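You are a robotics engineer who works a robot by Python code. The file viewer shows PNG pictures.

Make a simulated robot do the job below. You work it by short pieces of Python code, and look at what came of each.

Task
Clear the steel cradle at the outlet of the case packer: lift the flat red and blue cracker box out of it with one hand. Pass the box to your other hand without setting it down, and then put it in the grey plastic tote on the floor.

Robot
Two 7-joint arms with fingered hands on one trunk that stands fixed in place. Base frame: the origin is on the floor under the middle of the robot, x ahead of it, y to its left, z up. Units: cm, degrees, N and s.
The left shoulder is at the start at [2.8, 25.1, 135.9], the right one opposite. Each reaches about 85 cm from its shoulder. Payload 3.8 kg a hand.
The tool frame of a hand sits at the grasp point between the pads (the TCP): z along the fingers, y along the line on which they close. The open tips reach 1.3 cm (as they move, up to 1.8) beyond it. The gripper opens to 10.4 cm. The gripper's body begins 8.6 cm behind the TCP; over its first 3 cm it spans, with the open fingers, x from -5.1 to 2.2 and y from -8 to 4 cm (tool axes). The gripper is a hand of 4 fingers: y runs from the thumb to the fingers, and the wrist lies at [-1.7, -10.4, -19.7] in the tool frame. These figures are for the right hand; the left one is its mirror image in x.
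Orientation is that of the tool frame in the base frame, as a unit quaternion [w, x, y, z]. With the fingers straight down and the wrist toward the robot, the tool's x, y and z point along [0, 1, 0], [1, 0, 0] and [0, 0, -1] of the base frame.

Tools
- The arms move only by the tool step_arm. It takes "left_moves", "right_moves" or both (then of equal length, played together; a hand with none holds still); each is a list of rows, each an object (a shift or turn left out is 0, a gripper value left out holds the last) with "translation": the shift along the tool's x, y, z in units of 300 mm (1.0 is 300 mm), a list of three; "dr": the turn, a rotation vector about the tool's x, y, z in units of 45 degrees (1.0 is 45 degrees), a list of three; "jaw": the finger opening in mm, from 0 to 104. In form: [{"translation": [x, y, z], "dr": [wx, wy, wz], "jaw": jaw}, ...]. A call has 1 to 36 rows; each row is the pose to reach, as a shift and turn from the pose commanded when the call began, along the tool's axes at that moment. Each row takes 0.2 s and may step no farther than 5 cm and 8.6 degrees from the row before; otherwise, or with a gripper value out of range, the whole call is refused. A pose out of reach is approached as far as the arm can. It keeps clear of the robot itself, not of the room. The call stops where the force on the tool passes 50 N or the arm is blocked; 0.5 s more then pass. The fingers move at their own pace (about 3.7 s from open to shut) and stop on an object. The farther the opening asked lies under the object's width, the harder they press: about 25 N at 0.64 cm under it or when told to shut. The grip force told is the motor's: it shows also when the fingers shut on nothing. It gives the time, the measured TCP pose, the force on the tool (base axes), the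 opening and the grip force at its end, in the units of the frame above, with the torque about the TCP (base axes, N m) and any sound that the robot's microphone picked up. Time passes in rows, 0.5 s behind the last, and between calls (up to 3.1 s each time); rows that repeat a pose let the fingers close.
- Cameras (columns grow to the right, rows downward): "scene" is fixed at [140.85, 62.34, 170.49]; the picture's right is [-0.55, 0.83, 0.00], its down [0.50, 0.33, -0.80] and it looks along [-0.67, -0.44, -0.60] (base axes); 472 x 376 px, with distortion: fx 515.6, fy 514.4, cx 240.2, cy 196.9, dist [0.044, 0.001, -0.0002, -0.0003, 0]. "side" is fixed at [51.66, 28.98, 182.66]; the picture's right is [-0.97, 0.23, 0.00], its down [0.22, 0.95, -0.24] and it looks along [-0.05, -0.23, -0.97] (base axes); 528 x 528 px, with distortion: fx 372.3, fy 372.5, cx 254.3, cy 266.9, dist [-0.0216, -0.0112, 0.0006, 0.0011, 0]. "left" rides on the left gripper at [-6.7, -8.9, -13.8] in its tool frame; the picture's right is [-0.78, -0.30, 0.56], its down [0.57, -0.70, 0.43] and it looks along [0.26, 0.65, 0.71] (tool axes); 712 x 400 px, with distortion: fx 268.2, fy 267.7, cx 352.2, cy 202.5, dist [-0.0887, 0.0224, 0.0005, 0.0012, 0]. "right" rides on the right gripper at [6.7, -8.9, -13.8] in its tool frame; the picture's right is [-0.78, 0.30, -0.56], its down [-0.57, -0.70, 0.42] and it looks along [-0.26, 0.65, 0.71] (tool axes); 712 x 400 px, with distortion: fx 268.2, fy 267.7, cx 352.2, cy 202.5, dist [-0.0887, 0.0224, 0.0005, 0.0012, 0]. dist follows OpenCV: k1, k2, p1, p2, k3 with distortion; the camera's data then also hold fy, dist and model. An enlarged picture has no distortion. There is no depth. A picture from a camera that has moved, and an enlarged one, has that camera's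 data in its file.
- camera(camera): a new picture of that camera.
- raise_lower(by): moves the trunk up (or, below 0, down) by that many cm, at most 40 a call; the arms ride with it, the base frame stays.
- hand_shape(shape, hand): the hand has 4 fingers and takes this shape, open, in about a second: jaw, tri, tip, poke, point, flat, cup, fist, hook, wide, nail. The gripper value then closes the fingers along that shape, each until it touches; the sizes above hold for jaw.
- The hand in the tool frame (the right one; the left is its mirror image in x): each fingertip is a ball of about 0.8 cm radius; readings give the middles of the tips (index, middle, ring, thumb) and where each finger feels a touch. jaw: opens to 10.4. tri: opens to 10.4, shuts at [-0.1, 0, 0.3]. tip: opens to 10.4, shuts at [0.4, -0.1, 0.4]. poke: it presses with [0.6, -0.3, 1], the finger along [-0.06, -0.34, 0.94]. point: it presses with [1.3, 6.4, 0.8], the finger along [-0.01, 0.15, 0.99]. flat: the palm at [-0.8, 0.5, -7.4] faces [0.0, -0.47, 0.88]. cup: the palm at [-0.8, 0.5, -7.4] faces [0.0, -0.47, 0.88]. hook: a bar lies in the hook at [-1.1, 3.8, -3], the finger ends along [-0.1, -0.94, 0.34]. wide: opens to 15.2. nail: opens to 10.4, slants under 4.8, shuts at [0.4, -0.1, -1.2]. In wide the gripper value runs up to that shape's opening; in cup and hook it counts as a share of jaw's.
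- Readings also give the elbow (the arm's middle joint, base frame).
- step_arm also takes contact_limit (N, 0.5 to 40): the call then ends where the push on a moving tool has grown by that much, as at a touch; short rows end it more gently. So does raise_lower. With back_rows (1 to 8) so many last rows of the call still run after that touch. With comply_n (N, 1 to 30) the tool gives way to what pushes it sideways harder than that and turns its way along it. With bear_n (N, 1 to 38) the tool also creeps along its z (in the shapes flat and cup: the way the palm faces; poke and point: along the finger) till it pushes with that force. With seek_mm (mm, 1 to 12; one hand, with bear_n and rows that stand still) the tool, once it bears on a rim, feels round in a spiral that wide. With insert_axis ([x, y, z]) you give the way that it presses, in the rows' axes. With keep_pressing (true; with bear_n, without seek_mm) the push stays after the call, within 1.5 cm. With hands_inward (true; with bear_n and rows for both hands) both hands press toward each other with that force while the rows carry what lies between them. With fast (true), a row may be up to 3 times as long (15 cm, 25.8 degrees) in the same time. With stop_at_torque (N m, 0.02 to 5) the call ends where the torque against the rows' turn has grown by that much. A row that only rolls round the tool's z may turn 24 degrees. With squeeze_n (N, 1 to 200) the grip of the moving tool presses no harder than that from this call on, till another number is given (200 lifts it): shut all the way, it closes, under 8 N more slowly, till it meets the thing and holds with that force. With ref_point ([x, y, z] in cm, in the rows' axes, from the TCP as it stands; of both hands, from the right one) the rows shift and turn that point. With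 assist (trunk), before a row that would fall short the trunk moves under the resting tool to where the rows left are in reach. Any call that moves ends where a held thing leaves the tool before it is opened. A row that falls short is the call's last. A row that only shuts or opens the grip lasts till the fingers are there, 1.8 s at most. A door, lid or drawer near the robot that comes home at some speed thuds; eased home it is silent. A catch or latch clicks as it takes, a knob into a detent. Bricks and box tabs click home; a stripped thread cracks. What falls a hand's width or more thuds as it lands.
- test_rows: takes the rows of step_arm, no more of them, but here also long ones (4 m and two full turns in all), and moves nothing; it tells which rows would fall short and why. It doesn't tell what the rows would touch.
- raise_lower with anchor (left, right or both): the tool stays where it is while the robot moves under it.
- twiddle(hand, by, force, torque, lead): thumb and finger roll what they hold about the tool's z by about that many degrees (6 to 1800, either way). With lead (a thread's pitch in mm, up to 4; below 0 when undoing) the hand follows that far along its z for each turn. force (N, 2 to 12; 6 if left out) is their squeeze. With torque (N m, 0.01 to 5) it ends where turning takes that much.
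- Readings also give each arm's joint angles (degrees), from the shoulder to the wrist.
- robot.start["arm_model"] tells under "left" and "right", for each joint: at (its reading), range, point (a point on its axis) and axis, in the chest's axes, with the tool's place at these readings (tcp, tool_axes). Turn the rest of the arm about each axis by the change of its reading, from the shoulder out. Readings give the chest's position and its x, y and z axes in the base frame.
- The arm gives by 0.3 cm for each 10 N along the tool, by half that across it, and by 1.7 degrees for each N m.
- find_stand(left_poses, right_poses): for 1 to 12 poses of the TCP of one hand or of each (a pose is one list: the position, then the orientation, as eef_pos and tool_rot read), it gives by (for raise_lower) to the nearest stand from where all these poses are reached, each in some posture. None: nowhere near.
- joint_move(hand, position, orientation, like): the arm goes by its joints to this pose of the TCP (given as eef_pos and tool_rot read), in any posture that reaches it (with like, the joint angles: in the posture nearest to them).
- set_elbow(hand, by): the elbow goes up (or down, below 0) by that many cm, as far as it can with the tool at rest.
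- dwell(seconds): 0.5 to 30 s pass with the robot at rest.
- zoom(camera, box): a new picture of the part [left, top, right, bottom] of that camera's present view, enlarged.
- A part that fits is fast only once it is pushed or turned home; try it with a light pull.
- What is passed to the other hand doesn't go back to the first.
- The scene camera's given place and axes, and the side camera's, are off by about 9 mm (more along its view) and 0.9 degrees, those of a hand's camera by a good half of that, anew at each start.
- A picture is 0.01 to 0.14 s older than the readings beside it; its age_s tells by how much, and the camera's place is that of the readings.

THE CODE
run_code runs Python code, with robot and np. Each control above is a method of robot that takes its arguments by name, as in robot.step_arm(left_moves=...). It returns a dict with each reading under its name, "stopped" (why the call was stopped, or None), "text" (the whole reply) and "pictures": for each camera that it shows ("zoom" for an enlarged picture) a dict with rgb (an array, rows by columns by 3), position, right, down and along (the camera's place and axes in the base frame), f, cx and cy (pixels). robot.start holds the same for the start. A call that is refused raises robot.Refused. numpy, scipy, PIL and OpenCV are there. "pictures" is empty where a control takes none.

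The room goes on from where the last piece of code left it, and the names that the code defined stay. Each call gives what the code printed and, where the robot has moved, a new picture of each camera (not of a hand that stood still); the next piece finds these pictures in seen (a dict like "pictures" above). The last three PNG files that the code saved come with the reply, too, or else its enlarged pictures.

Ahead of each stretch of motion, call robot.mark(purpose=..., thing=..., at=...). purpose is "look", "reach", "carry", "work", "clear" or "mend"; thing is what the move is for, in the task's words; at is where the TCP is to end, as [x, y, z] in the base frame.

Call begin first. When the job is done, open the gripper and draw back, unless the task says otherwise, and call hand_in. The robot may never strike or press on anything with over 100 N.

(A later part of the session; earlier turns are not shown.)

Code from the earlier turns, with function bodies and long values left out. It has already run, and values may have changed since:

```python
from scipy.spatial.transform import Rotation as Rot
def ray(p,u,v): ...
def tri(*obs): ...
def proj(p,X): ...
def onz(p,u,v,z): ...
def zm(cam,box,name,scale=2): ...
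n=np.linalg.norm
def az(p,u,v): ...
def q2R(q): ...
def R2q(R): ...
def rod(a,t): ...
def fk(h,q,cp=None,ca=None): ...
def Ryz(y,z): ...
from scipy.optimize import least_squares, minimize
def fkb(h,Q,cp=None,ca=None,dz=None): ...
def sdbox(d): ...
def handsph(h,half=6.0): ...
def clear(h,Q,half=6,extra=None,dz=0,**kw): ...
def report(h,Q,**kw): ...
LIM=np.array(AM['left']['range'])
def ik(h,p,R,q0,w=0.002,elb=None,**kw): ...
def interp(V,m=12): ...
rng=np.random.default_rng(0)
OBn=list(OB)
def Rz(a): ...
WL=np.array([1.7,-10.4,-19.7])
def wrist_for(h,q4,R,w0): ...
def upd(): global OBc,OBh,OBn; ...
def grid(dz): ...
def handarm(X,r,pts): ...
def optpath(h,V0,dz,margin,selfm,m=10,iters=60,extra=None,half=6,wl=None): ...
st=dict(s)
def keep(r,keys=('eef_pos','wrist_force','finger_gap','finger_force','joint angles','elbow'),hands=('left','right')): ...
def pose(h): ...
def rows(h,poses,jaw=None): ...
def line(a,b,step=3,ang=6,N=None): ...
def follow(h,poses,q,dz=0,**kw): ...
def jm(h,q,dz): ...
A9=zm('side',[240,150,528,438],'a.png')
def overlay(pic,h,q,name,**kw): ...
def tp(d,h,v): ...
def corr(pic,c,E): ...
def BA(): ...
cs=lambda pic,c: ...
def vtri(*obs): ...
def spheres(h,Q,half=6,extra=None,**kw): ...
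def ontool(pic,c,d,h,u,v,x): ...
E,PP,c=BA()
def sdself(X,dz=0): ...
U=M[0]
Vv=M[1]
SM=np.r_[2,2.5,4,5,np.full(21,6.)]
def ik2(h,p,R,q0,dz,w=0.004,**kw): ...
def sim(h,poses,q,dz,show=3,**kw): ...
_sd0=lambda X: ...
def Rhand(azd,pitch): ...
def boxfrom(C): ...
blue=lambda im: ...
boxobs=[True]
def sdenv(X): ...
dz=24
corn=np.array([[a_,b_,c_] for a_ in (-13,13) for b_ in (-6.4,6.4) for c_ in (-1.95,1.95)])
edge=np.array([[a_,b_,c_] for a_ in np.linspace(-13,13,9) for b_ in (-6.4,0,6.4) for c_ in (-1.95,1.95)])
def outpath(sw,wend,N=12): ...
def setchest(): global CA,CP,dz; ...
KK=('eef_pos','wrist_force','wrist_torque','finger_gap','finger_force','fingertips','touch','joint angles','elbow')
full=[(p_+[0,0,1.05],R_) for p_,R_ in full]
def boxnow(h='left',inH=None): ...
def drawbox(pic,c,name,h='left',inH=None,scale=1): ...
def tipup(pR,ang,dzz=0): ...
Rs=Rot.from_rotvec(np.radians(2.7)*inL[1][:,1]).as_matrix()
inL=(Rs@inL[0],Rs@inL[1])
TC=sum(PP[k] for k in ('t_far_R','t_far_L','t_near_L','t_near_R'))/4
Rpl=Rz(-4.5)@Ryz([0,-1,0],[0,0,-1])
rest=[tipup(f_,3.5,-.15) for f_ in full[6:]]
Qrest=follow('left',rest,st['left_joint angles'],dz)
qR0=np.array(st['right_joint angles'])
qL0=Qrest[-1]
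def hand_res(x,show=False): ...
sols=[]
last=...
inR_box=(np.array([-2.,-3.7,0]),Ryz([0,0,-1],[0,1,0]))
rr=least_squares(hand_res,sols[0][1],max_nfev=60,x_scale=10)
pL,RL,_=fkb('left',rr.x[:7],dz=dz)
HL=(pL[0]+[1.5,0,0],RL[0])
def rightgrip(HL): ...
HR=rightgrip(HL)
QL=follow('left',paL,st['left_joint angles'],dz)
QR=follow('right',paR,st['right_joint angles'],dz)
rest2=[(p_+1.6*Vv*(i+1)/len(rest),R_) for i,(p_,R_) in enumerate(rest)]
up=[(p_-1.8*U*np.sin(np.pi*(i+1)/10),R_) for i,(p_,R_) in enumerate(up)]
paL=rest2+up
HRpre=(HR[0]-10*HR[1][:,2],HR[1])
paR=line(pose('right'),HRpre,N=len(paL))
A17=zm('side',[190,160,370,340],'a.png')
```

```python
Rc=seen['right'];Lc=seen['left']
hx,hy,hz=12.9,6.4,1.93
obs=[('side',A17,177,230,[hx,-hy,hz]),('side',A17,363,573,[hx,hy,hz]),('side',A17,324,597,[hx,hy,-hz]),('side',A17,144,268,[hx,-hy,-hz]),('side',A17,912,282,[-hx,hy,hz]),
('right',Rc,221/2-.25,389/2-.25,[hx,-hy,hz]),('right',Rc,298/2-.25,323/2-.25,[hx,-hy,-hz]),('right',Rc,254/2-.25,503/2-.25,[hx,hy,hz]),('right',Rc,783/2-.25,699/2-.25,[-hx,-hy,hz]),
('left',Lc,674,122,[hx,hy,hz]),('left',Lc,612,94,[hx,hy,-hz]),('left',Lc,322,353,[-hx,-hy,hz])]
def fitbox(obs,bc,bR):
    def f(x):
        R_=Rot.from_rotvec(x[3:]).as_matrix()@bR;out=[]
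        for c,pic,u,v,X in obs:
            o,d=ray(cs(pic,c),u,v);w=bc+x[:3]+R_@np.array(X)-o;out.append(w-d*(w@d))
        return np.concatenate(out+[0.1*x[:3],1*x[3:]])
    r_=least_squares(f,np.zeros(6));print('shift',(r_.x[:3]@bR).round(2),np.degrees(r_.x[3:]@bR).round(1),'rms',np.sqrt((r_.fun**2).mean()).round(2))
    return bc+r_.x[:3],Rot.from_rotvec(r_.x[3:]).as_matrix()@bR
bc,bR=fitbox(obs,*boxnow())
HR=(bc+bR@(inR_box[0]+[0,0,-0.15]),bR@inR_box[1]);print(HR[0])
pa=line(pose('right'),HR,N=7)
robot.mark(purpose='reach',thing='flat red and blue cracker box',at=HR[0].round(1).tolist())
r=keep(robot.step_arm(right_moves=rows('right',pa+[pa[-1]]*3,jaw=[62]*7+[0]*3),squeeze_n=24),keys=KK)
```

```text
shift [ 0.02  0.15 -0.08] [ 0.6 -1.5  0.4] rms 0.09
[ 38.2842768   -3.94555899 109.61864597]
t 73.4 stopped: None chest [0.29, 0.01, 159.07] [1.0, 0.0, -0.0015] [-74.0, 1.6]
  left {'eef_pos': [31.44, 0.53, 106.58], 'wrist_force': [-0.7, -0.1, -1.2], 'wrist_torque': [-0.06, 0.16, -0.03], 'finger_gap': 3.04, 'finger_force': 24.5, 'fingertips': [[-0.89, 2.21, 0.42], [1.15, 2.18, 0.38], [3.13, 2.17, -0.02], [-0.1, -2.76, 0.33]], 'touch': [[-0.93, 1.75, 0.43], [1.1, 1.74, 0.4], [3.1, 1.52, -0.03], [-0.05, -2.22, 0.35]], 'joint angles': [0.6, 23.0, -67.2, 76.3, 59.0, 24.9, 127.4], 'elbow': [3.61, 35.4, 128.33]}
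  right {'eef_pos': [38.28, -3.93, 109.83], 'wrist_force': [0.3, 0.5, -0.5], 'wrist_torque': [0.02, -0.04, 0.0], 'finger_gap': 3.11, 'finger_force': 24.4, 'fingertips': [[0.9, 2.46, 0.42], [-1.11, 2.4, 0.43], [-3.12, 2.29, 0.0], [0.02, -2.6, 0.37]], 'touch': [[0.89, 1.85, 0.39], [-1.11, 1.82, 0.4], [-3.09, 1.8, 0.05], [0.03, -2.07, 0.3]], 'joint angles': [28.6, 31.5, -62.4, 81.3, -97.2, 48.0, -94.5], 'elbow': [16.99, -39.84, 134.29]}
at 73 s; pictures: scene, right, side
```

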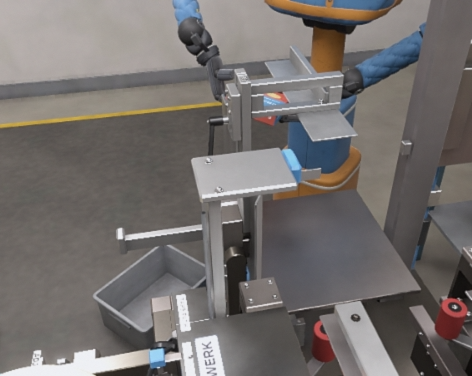

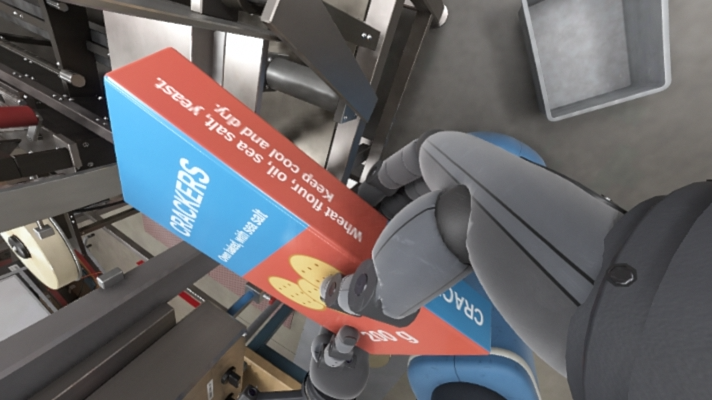

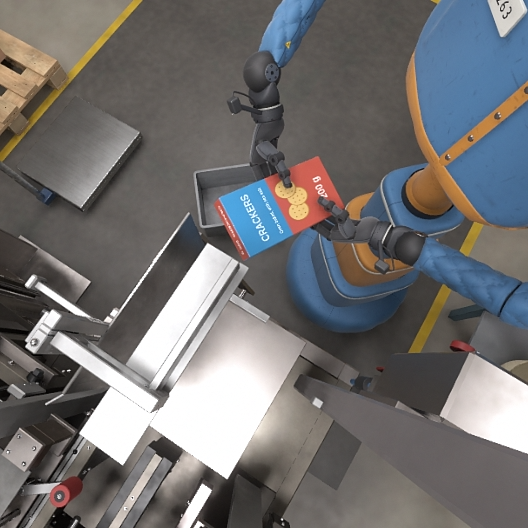

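```python
setchest()
aR=pose('right');inR=(aR[1].T@(bc-aR[0]),aR[1].T@bR);print(inR[0].round(2),inR[1].round(2))
aL=pose('left')
b1=(aL[0]-7.5*aL[1][:,2],aL[1])
Rpk=Rz(28)@aL[1];park=(np.array([2.5,30,102.5])-Rpk@WL,Rpk)
paL=[aL]+line(aL,b1,N=4)+line(b1,park,N=16)
over=(np.array([37.8,-46.3,105.]),Rpl)
paR=[aR]*3+line(aR,over,N=18)
QL=follow('left',paL,st['left_joint angles'],dz);QR=follow('right',paR,st['right_joint angles'],dz)
print(park[0],QL[-1].round(0),fkb('left',QL[-1],dz=dz)[2][0,3],report('left',QL,dz=dz,half=4.5));print(QR[-1].round(0),fkb('right',QR[-1],dz=dz)[2][0,3],report('right',QR,dz=dz))
print(min(sdenv(p_+R_@inR[0]+edge@(R_@inR[1]).T).min() for p_,R_ in paR))
print(robot.test_rows(left_moves=rows('left',paL),right_moves=rows('right',paR))['text'])
print([onz(cs(A9,'side'),*uv,z).round(0) for uv,z in [((168,450),5),((400,665),5),((270,440),33),((390,545),33),((378,240),60),((510,130),90),((600,322),90)]])
X,r_,_,_,_=spheres('left',QL[-1],4.5,dz=dz);print(X[0,8:].round(0).tolist())
```

```text
[1.95 0.05 3.72] [[ 1.  0. -0.]
 [-0.  0. -1.]
 [-0.  1.  0.]]
[ 24.10232876  24.85752768 100.04350439] [-12.  31. -64.  59.  63.  57. 144.] [ -2.57877313  39.36888405 130.49483501] ({'ctrl': (5.4, 20, 16), 'estop': (4.7, 4, 5), 'btn': (4.5, 20, 16), 'valve': (5.8, 20, 21)}, 'self', array([ 4.1, 27.9, 10.9]))
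[  34.   51.  -72.   83. -150.   86.  -41.] [ 15.21279312 -48.34650572 140.89527649] ({}, 'self', array([ 5.9, 27.3, 19.5]))
5.330073327342776
every row is in reach
left fingertips at the last pose, as now bent (base frame): [[25.8, 25.7, 98.3], [25.1, 23.8, 97.8], [24.1, 22.1, 97.3], [23.5, 24.6, 102.5]]
right fingertips at the last pose, as now bent (base frame): [[38.4, -48.7, 104.5], [36.4, -48.6, 104.5], [34.5, -48.3, 104.9], [37.9, -43.7, 104.6]]
[array([27., -7.,  5.]), array([ 5., 28.,  5.]), array([20.,  0., 33.]), array([10., 15., 33.]), array([ 10., -11.,  60.]), array([ 8., -8., 90.]), array([ 6.,  8., 90.])]
[[3.0, 30.0, 103.0], [8.0, 29.0, 101.0], [12.0, 29.0, 100.0], [11.0, 27.0, 99.0], [15.0, 29.0, 98.0], [14.0, 26.0, 97.0], [18.0, 29.0, 96.0], [17.0, 25.0, 95.0], [10.0, 36.0, 105.0], [9.0, 33.0, 103.0], [17.0, 27.0, 101.0], [20.0, 26.0, 103.0], [22.0, 24.0, 104.0], [23.0, 28.0, 94.0], [27.0, 26.0, 96.0], [21.0, 23.0, 93.0], [25.0, 22.0, 95.0]]
at 73 s; pictures: scene, side
```

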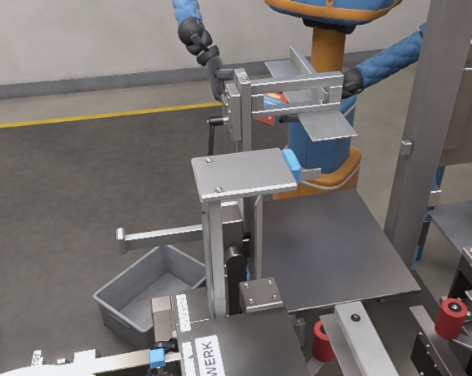

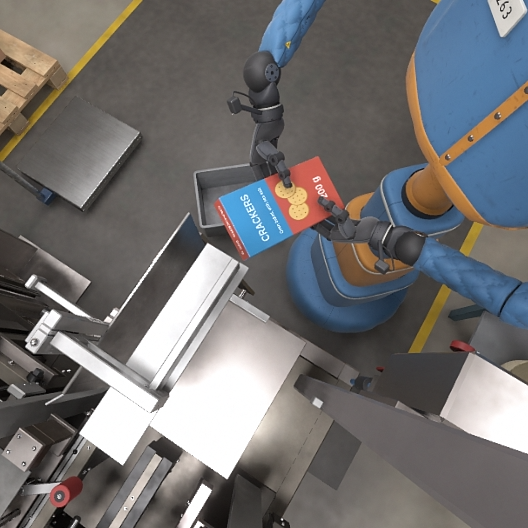

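```python
robot.mark(purpose='clear',thing='flat red and blue cracker box',at=b1[0].round(1).tolist())
r=keep(robot.step_arm(left_moves=[{'jaw':76}]+rows('left',line(aL,b1,N=4))),keys=KK)
if not r['stopped'] and st['right_finger_gap']>2.5:
    park=(np.array([2,29,102.5])-Rpk@WL,Rpk)
    robot.mark(purpose='carry',thing='flat red and blue cracker box',at=over[0].round(1).tolist())
    r=keep(robot.step_arm(left_moves=rows('left',line(pose('left'),park,N=16)),right_moves=rows('right',line(pose('right'),over,N=16))),keys=KK)
drawbox(robot.camera(camera='right')['pictures']['right'],'right','b.png',h='right',inH=inR,scale=2)
```

```text
t 76.1 stopped: None chest [0.28, 0.02, 159.07] [1.0, 0.0, -0.0014] [-74.0, 1.6]
  left {'eef_pos': [27.07, 5.98, 103.97], 'wrist_force': [-0.2, -0.4, 0.1], 'wrist_torque': [0.03, -0.01, 0.0], 'finger_gap': 7.86, 'finger_force': 0.0, 'fingertips': [[-1.0, 4.56, 0.35], [1.09, 4.65, 0.37], [3.4, 4.52, 0.03], [0.01, -4.62, 0.26]], 'touch': None, 'joint angles': [-0.6, 29.0, -73.2, 73.2, 54.1, 35.1, 135.8], 'elbow': [2.57, 38.45, 129.26]}
  right {'eef_pos': [38.28, -3.93, 109.79], 'wrist_force': [-0.6, -1.1, -0.1], 'wrist_torque': [-0.07, 0.03, -0.01], 'finger_gap': 3.13, 'finger_force': 24.2, 'fingertips': [[0.9, 2.46, 0.42], [-1.11, 2.4, 0.43], [-3.12, 2.29, 0.0], [0.02, -2.6, 0.37]], 'touch': [[0.93, 1.93, 0.42], [-1.05, 1.8, 0.4], [-3.08, 1.82, -0.07], [-0.08, -2.15, 0.32]], 'joint angles': [28.7, 31.4, -62.5, 81.2, -97.3, 48.1, -94.3], 'elbow': [16.87, -39.55, 134.43]}
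t 79.7 stopped: None chest [0.29, -0.04, 158.84] [1.0, 0.0, -0.0012] [-74.0, 1.6]
  left {'eef_pos': [23.76, 24.07, 99.95], 'wrist_force': [-0.7, 0.3, -0.1], 'wrist_torque': [-0.01, -0.01, 0.0], 'finger_gap': 7.86, 'finger_force': 0.1, 'fingertips': [[-1.0, 4.56, 0.35], [1.09, 4.65, 0.37], [3.4, 4.52, 0.03], [0.01, -4.62, 0.26]], 'touch': None, 'joint angles': [-12.1, 30.9, -64.3, 60.5, 63.1, 57.2, 142.3], 'elbow': [-2.53, 39.27, 130.33]}
  right {'eef_pos': [37.83, -46.38, 104.63], 'wrist_force': [0.0, 0.0, 0.4], 'wrist_torque': [-0.02, 0.05, 0.0], 'finger_gap': 3.1, 'finger_force': 23.5, 'fingertips': [[0.9, 2.46, 0.42], [-1.11, 2.4, 0.43], [-3.12, 2.29, 0.0], [0.02, -2.6, 0.37]], 'touch': [[0.89, 1.9, 0.45], [-1.04, 1.85, 0.46], [-3.1, 1.83, -0.04], [0.07, -2.08, 0.33]], 'joint angles': [34.4, 51.5, -73.3, 83.9, -149.5, 85.8, -40.6], 'elbow': [15.24, -48.31, 141.06]}
at 80 s; pictures: scene, right, left, side, b.png
```

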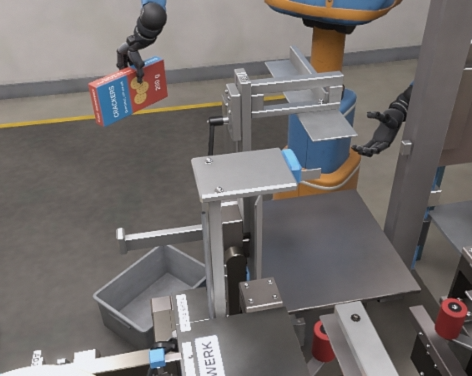

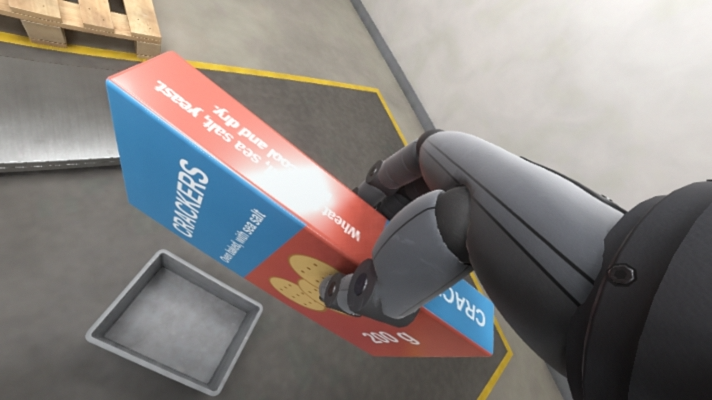

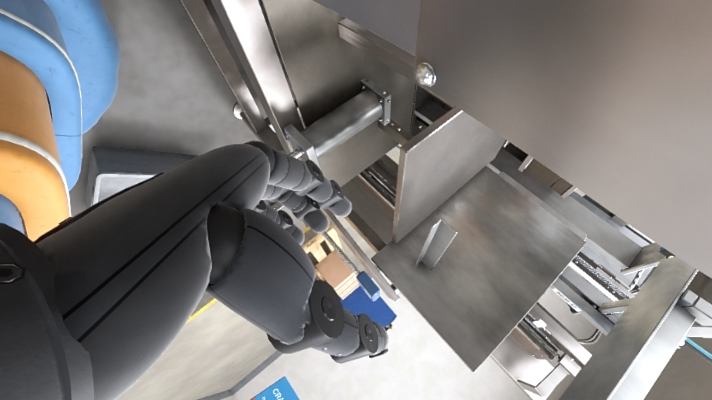

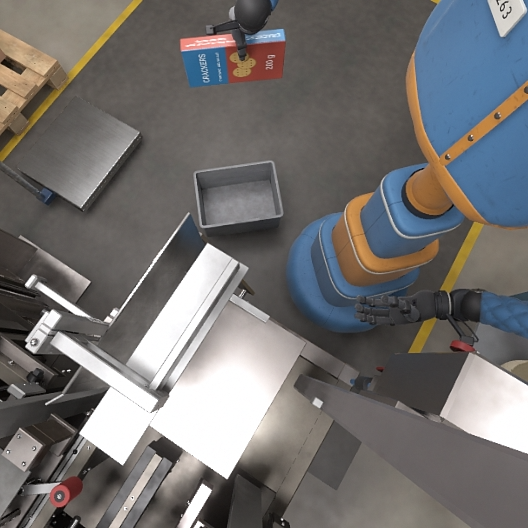

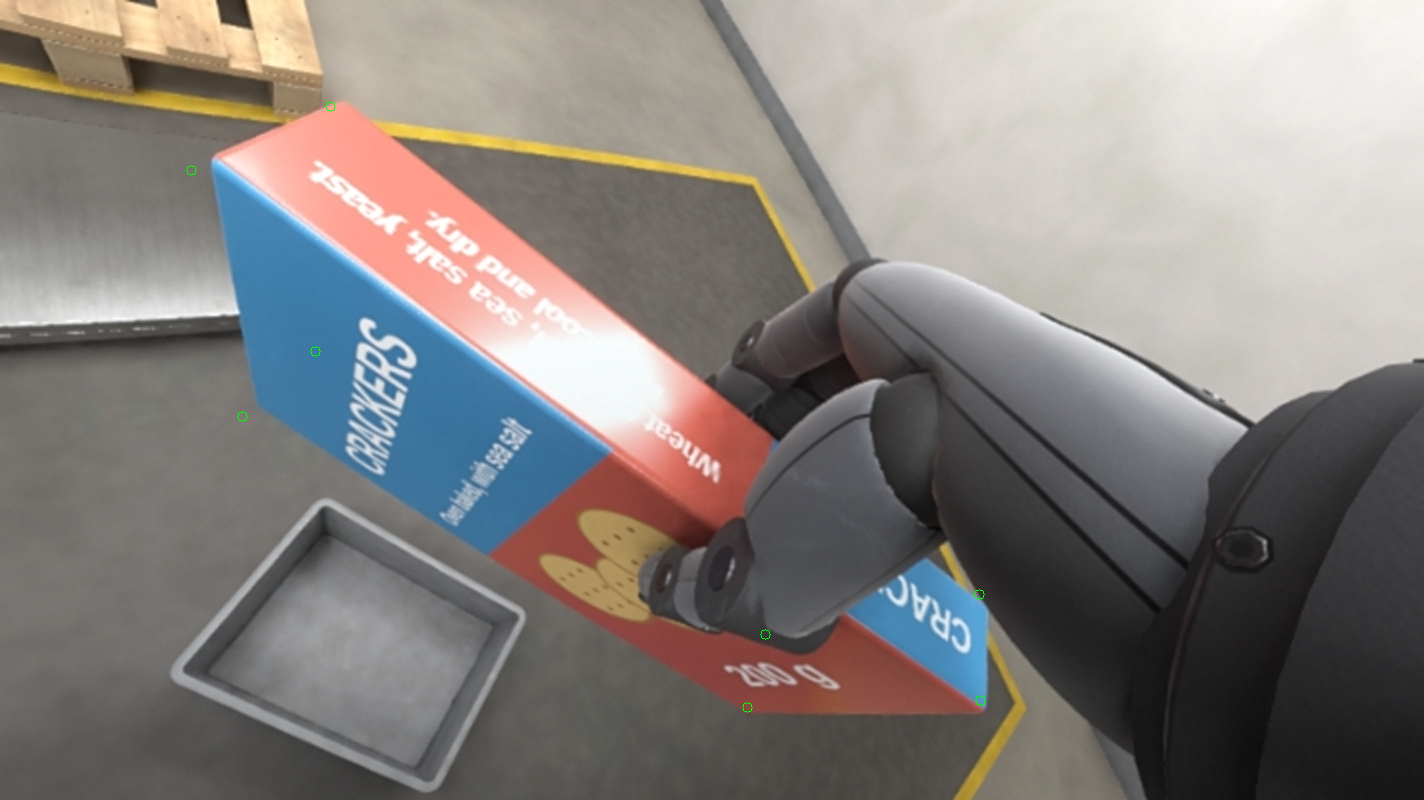

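```python
robot.mark(purpose='carry',thing='flat red and blue cracker box',at=[37.8,-46.3,10.7])
r=keep(robot.raise_lower(by=-36))
setchest();print(dz,report('left',np.array(st['left_joint angles']),dz=dz,half=4.6),fkb('left',np.array(st['left_joint angles']),dz=dz)[2][0,1])
A18=zm('side',[328,200,528,400],'a.png')
```

```text
t 84.7 stopped: None chest [2.79, -0.01, 122.81] [0.9972, 0.0, -0.075] [-38.0, 37.6]
  left {'eef_pos': [23.76, 24.01, 64.12], 'wrist_force': [-0.6, -0.9, 0.0], 'finger_gap': 7.86, 'finger_force': 0.0, 'joint angles': [-17.4, 27.6, -49.1, 61.6, 48.0, 53.6, 146.4], 'elbow': [-4.44, 38.08, 94.61]}
  right {'eef_pos': [37.69, -46.31, 68.88], 'wrist_force': [-0.2, -0.1, 0.4], 'finger_gap': 3.09, 'finger_force': 23.9, 'joint angles': [38.0, 55.3, -76.7, 90.1, -149.0, 85.9, -36.0], 'elbow': [17.2, -50.12, 105.93]}
-13.079999999999984 ({}, 'self', array([ 5. , 27.9, 13.5])) [  4.45225596  24.999946   122.79024674]
at 85 s; pictures: scene, right, left, side, a.png
```

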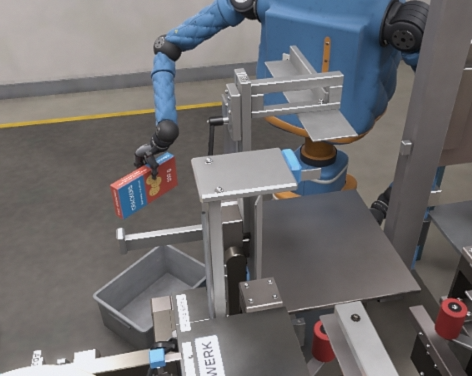

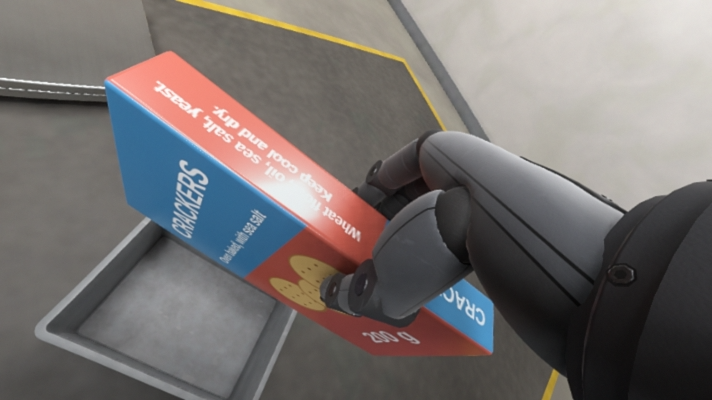

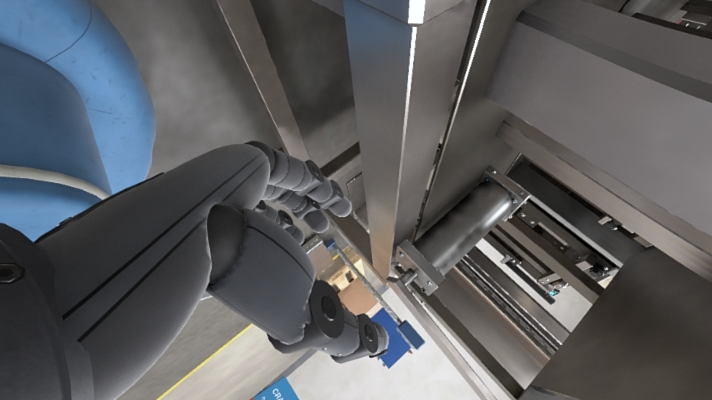

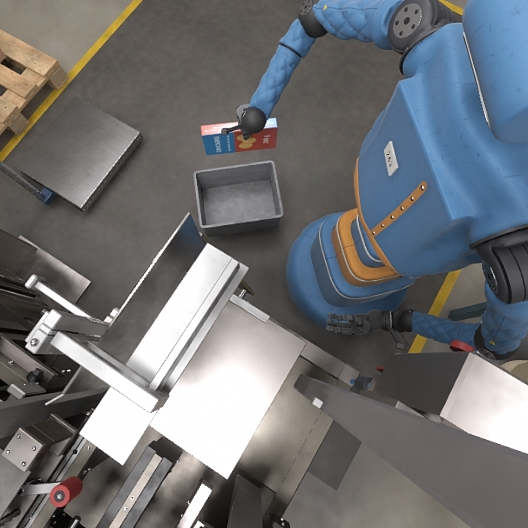

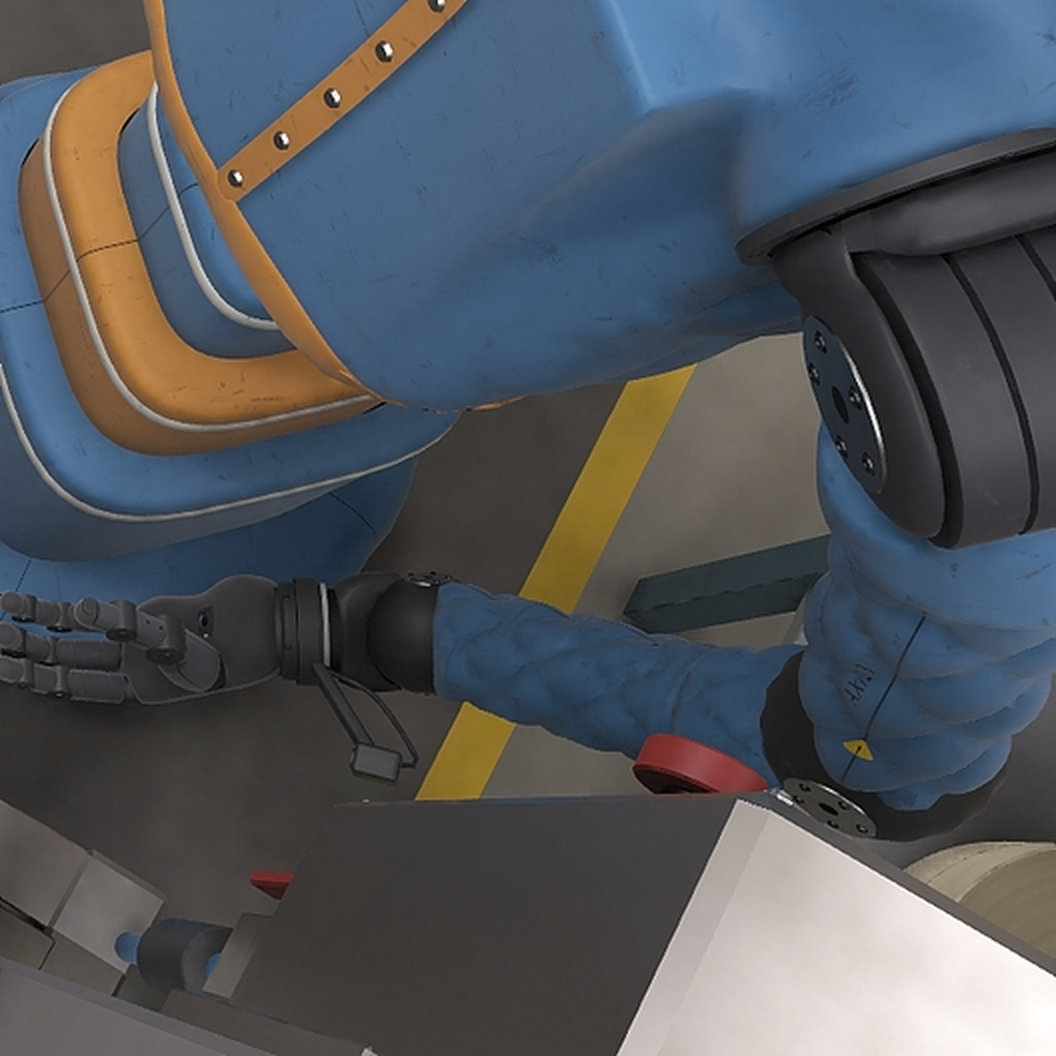

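```python
r=keep(robot.raise_lower(by=-26))
setchest();print(dz,report('left',np.array(st['left_joint angles']),dz=dz,half=4.6)[0],fkb('left',np.array(st['left_joint angles']),dz=dz)[2][0,1])
print(robot.find_stand(right_poses=[[37.8,-46.3,10.6]+R2q(Rpl)])['text'])
```

```text
t 88.3 stopped: None chest [12.14, -0.08, 96.95] [0.9479, 0.0002, -0.3187] [-12.0, 63.6]
  left {'eef_pos': [23.66, 24.06, 38.09], 'wrist_force': [0.8, 0.2, -0.3], 'finger_gap': 7.86, 'finger_force': 0.1, 'joint angles': [-13.4, 24.7, -43.7, 58.5, 38.4, 61.5, 149.3], 'elbow': [-0.29, 36.9, 69.5]}
  right {'eef_pos': [37.8, -46.27, 42.75], 'wrist_force': [0.1, -0.6, -0.3], 'finger_gap': 3.09, 'finger_force': 23.8, 'joint angles': [37.5, 63.7, -70.8, 105.9, -155.3, 88.4, -28.1], 'elbow': [20.24, -52.71, 80.8]}
-38.93999999999998 {'frame': (5.7, 0, 22)} [13.74253183 24.93026905 96.52368638]
by: None
at 88 s; pictures: scene, right, left, side
```

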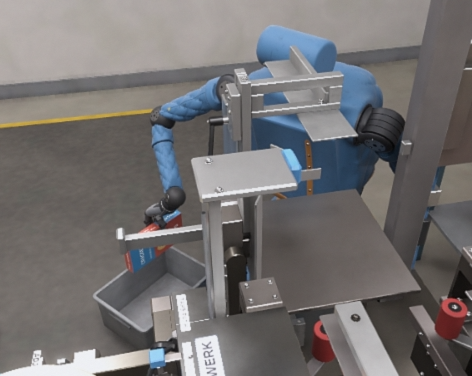

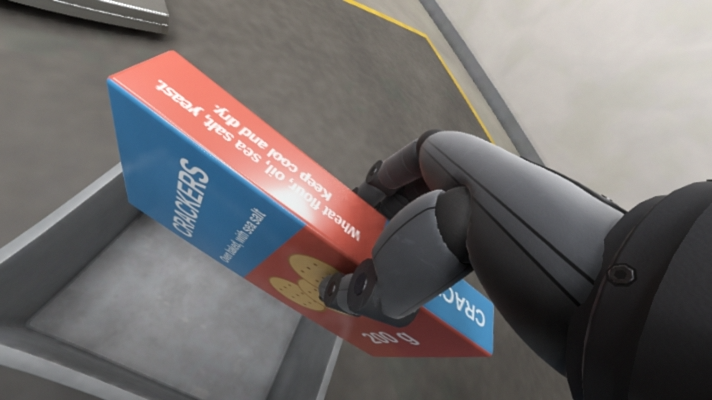

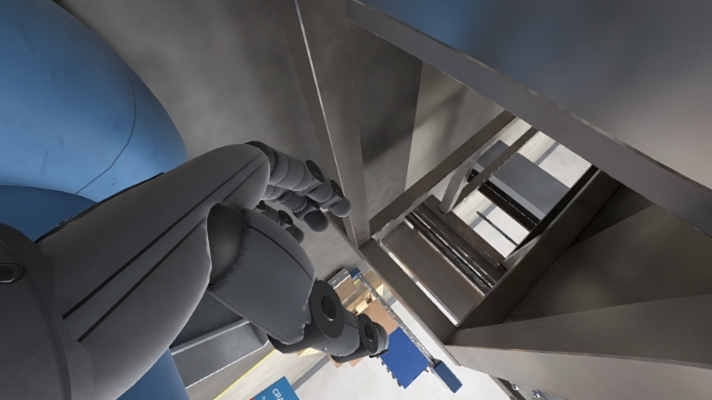

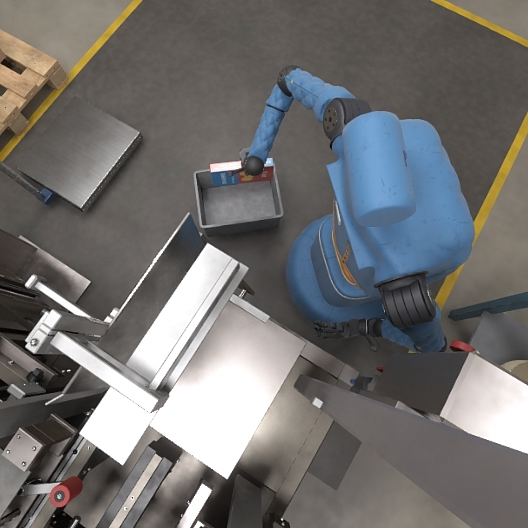

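```python
r=keep(robot.raise_lower(by=-12))
setchest();print(dz,report('left',np.array(st['left_joint angles']),dz=dz,half=4.6)[0],fkb('right',np.array(st['right_joint angles']),dz=dz)[2][0,1],st['right_tool_rot'])
A19=zm('side',[180,135,300,255],'a.png');drawbox(A19,'side','a.png',h='right',inH=inR)
B19=zm('scene',[80,215,220,326],'b.png');drawbox(B19,'scene','b.png',h='right',inH=inR)
R19=robot.camera(camera='right')['pictures']['right'];drawbox(R19,'right','c.png',h='right',inH=inR,scale=2)
```

```text
t 90.0 stopped: None chest [16.99, -0.13, 86.98] [0.8948, 0.0003, -0.4466] [-2.2, 73.4]
  left {'eef_pos': [23.75, 23.96, 28.33], 'wrist_force': [0.4, -1.0, 1.1], 'finger_gap': 7.86, 'finger_force': 0.1, 'joint angles': [-9.0, 23.1, -43.6, 54.6, 36.1, 67.1, 150.0], 'elbow': [2.57, 35.96, 60.42]}
  right {'eef_pos': [37.88, -46.13, 33.07], 'wrist_force': [-0.6, -0.3, 0.6], 'finger_gap': 3.09, 'finger_force': 23.7, 'joint angles': [37.5, 67.6, -68.9, 112.4, -159.0, 88.0, -23.1], 'elbow': [22.72, -53.88, 71.93]}
-48.90999999999998 {'frame': (5.8, 0, 22)} [ 18.50780099 -25.24955002  86.28258325] [-0.001, 0.999, -0.04, 0.004]
at 90 s; pictures: scene, right, left, side, a.png, b.png, c.png
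```

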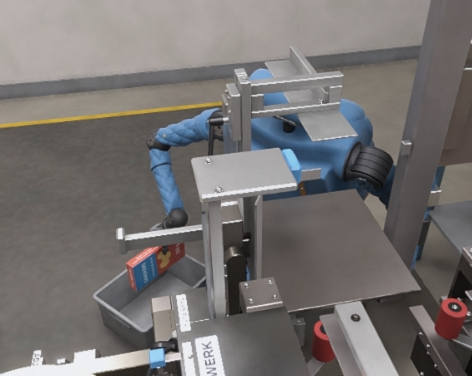

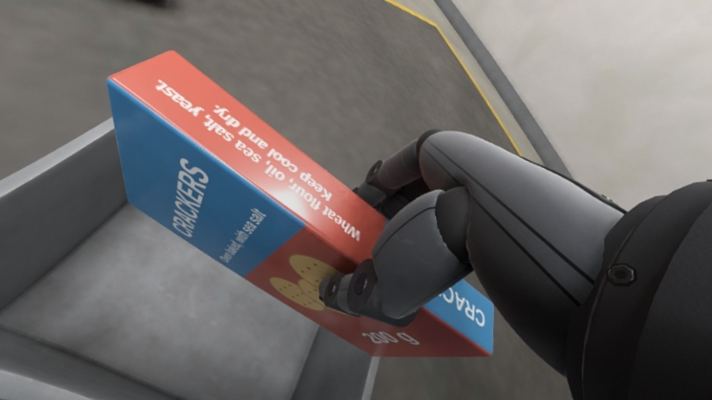

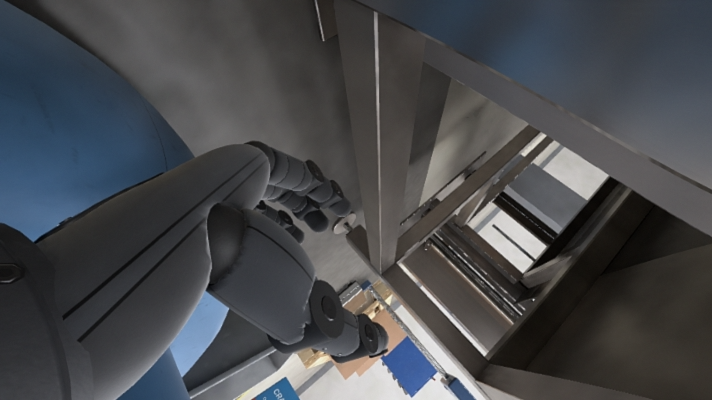

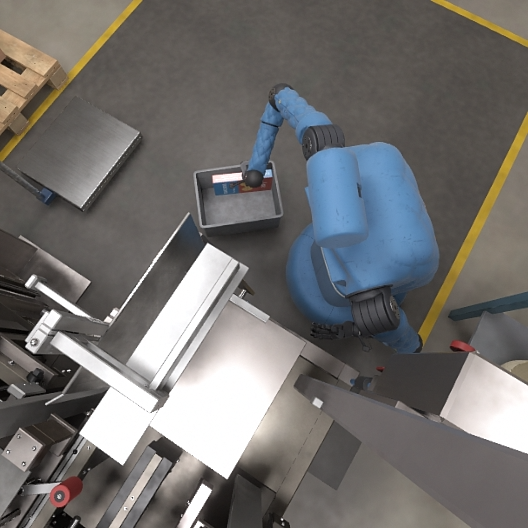

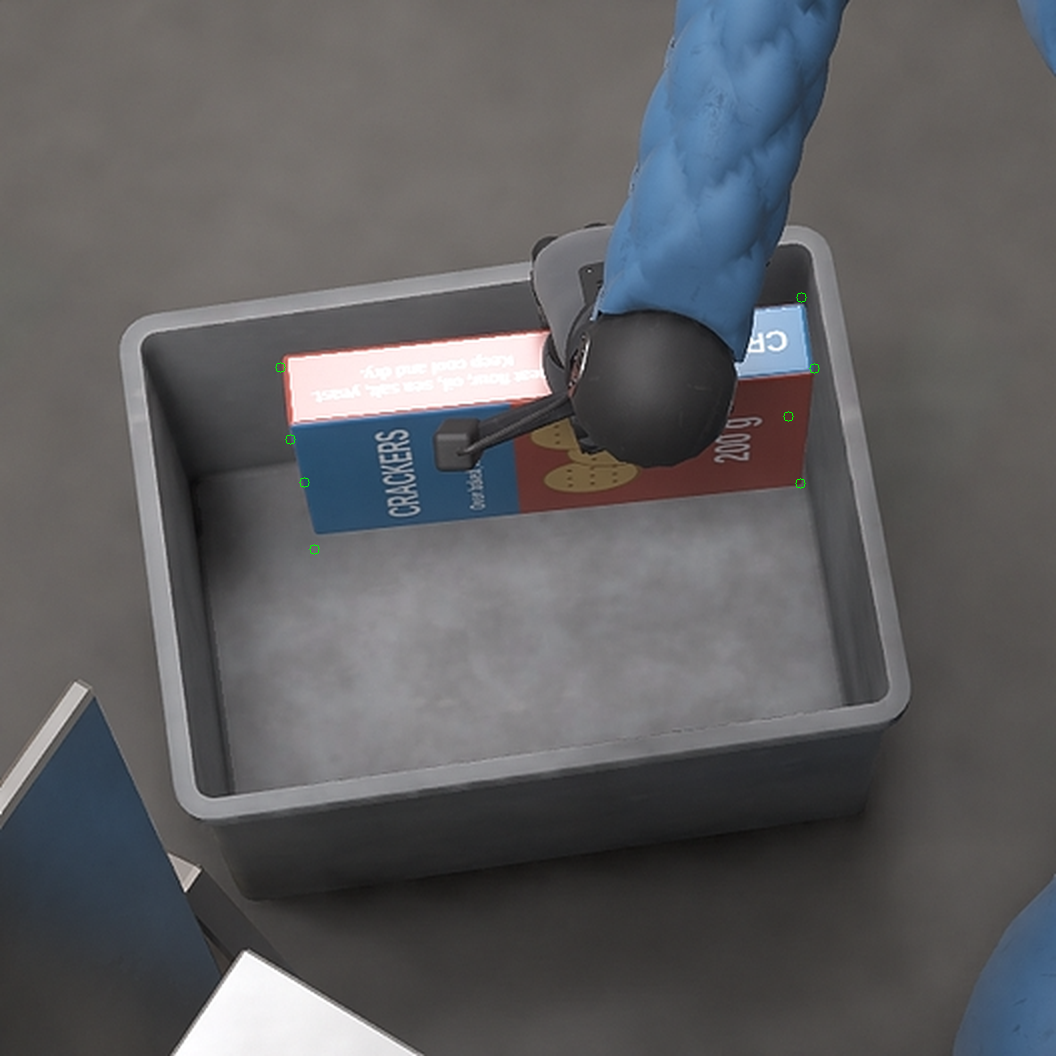

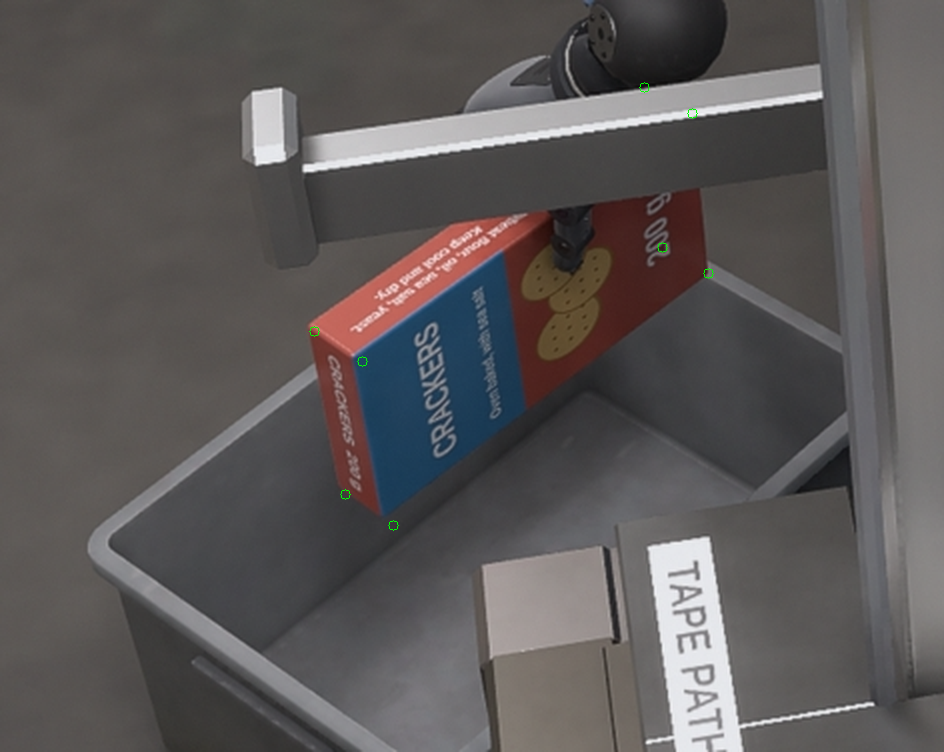

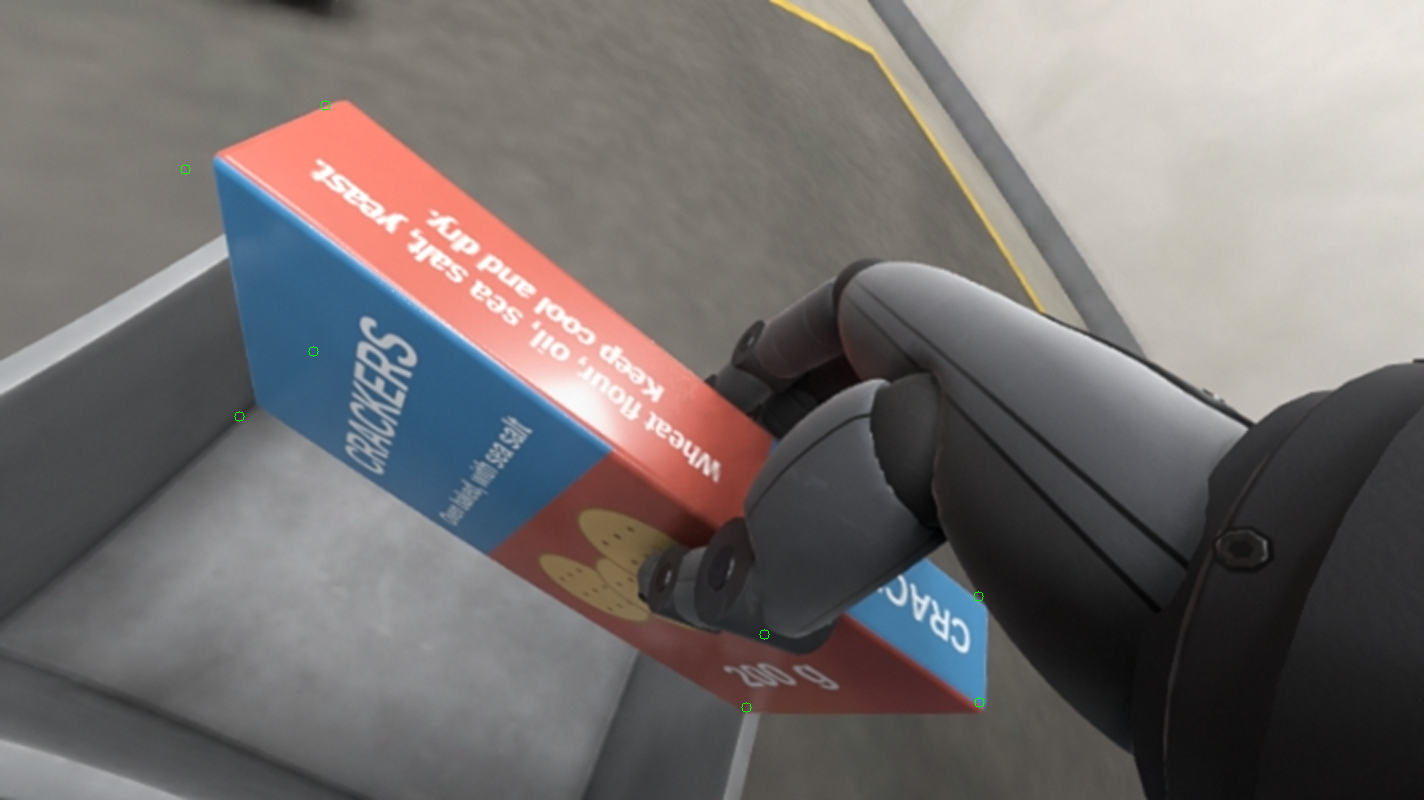

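```python
print(r['text'][:300]);print(r['text'][-400:])
rc=robot.camera(camera='right');print({k:v for k,v in rc.items() if k!='pictures'},rc['pictures']['right']['position'],tp(st,'right',[6.7,-8.9,-13.8]))
obs=[('right',R19,213/2-.25,154/2-.25,[hx,-hy,hz]),('right',R19,345/2-.25,97/2-.25,[hx,-hy,-hz]),('right',R19,256/2-.25,405/2-.25,[hx,hy,hz]),('right',R19,986/2-.25,713/2-.25,[-hx,-hy,hz]),('right',R19,745/2-.25,714/2-.25,[-hx,hy,hz]),('right',R19,989/2-.25,605/2-.25,[-hx,-hy,-hz]),
('side',A19,292,425,[hx,-hy,hz]),('side',A19,315,534,[hx,hy,hz]),('side',A19,813,372,[-hx,-hy,hz]),('side',A19,801,486,[-hx,hy,hz]),('scene',B19,354,354,[hx,-hy,hz]),('scene',B19,384,518,[hx,hy,hz]),('scene',B19,309,325,[hx,-hy,-hz]),('scene',B19,709,276,[-hx,hy,hz])]
bc,bR=fitbox(obs,*boxnow('right',inR));aR=pose('right');inR=(aR[1].T@(bc-aR[0]),aR[1].T@bR);print(bc,bR.round(3),(bc+corn@bR.T).round(1))
for x,y in ((37.9,-46.1),(37,-45),(36.5,-44)):
  for z_ in (10.6,10.0):
    pa=line(aR,([x,y,z_],Rpl),N=10)
    print(x,y,z_,n(np.array([x,y,z_])+Rpl@(WL*[-1,1,1])-[18.5,-25.25,86.28]).round(1),robot.test_rows(right_moves=rows('right',pa))['text'].split('\nright fingertips')[0])
```

```text
t: 90.0
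left_eef_pos: [23.75, 23.96, 28.33]
left_tool_rot: [-0.52, 0.255, -0.518, 0.629]
left_wrist_force: [0.4, -1.0, 1.1]
left_wrist_torque: [0.02, 0.0, 0.02]
left_finger_gap: 7.86
left_finger_force: 0.1
left_shape: jaw
left_fingertips: [[-1.0, 4.56, 0.35], [1.09, 4.65, 0.37], [3.4, 4.52, 0.03], [
2, -0.01], [-0.02, -2.6, 0.29]]
right_touch: [[0.92, 1.83, 0.38], [-1.12, 1.76, 0.44], [-3.14, 1.73, 0.08], [0.02, -2.14, 0.29]]
right_joint angles: [37.5, 67.6, -68.9, 112.4, -159.0, 88.0, -23.1]
right_elbow: [22.72, -53.88, 71.93]
trunk travel left (down, up): [-2.2, 73.4]
chest position: [16.99, -0.13, 86.98]
chest axes: [[0.8948, 0.0003, -0.4466], [0.0, 1.0, 0.0007], [0.4466, -0.0007, 0.8948]]
{'stopped': None, 'text': 'taken', 'taken': ''} [ 45.2  -37.83  47.02] [ 45.15838974 -37.81739619  46.94319936]
shift [-0.06 -0.2  -0.14] [-0.4  2.3  0.4] rms 0.06
[ 39.77439909 -46.46813858  29.55756458] [[ 0.993  0.005  0.119]
 [-0.119 -0.005  0.993]
 [ 0.006 -1.    -0.005]] [[ 26.6 -46.8  35.9]
 [ 27.1 -42.9  35.9]
 [ 26.7 -46.9  23.1]
 [ 27.1 -43.   23.1]
 [ 52.4 -49.9  36. ]
 [ 52.9 -46.   36. ]
 [ 52.5 -50.   23.2]
 [ 52.9 -46.1  23.2]]
37.9 -46.1 10.6 59.9 every row is in reach
37.9 -46.1 10.0 60.4 every row is in reach
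37 -45 10.6 59.4 every row is in reach
37 -45 10.0 60.0 every row is in reach
36.5 -44 10.6 59.1 every row is in reach
36.5 -44 10.0 59.7 every row is in reach
at 90 s; pictures: scene, side
```

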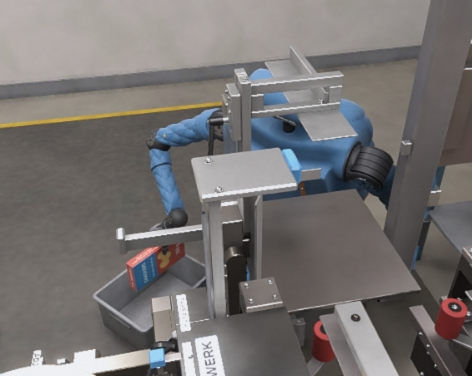

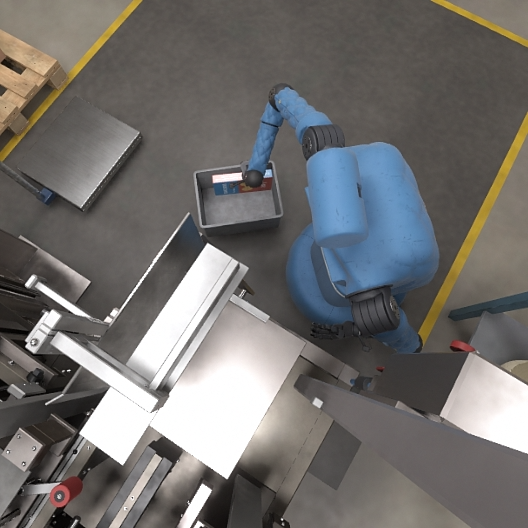

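```python
Rt=(Rz(-4.5)@np.array([[1,0,0],[0,0,1],[0,-1,0.]]))@inR[1].T
robot.mark(purpose='carry',thing='flat red and blue cracker box',at=[38.5,-46.4,10.4])
r=keep(robot.step_arm(right_moves=rows('right',line(pose('right'),([38.5,-46.4,13.0],Rt),N=10))),keys=KK,hands=('right',))
if not r['stopped']:
    a=pose('right')
    r=keep(robot.step_arm(right_moves=rows('right',line(a,([a[0][0],a[0][1],9.6],a[1]),N=12)),contact_limit=3.5),keys=KK,hands=('right',))
bc,bR=boxnow('right',inR);print((bc+corn@bR.T).round(1))
A20=zm('side',[180,135,300,255],'a.png')
```

```text
t 92.5 stopped: None chest [17.0, -0.12, 87.0] [0.8948, 0.0002, -0.4465] [-2.2, 73.4]
  right {'eef_pos': [38.24, -46.47, 13.05], 'wrist_force': [-0.5, -0.7, -0.6], 'wrist_torque': [0.0, 0.05, 0.01], 'finger_gap': 3.04, 'finger_force': 24.4, 'fingertips': [[0.9, 2.46, 0.42], [-1.11, 2.4, 0.43], [-3.23, 2.34, 0.13], [-0.02, -2.6, 0.29]], 'touch': [[0.9, 1.92, 0.44], [-1.04, 1.83, 0.34], [-3.09, 1.82, 0.04], [-0.03, -2.02, 0.29]], 'joint angles': [43.8, 37.9, -86.7, 55.7, -161.8, 58.0, -21.9], 'elbow': [26.83, -42.5, 60.5]}
t 95.1 stopped: stopped in row 10 (right hand): the force on the tool changed by as much as was asked; the commanded pose now lies on the row's line, as far along as the tool got chest [17.01, -0.1, 86.98] [0.8947, 0.0002, -0.4467] [-2.2, 73.4]
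  right {'eef_pos': [38.41, -46.53, 10.52], 'wrist_force': [-0.6, -0.2, -0.5], 'wrist_torque': [-0.02, 0.06, 0.02], 'finger_gap': 3.04, 'finger_force': 23.9, 'fingertips': [[0.9, 2.46, 0.42], [-1.11, 2.4, 0.43], [-3.11, 2.27, 0.0], [-0.02, -2.6, 0.29]], 'touch': [[0.91, 1.95, 0.43], [-1.05, 1.77, 0.4], [-3.11, 1.86, 0.09], [0.03, -2.13, 0.22]], 'joint angles': [49.8, 30.8, -104.3, 43.0, -151.3, 49.6, -16.9], 'elbow': [29.19, -39.0, 59.26]}
[[ 27.2 -47.7  13.4]
 [ 27.5 -43.8  13.4]
 [ 27.1 -47.7   0.6]
 [ 27.5 -43.8   0.6]
 [ 53.1 -49.8  13.3]
 [ 53.4 -45.9  13.3]
 [ 53.1 -49.8   0.5]
 [ 53.4 -45.9   0.5]]
at 95 s; pictures: scene, right, side, a.png
```

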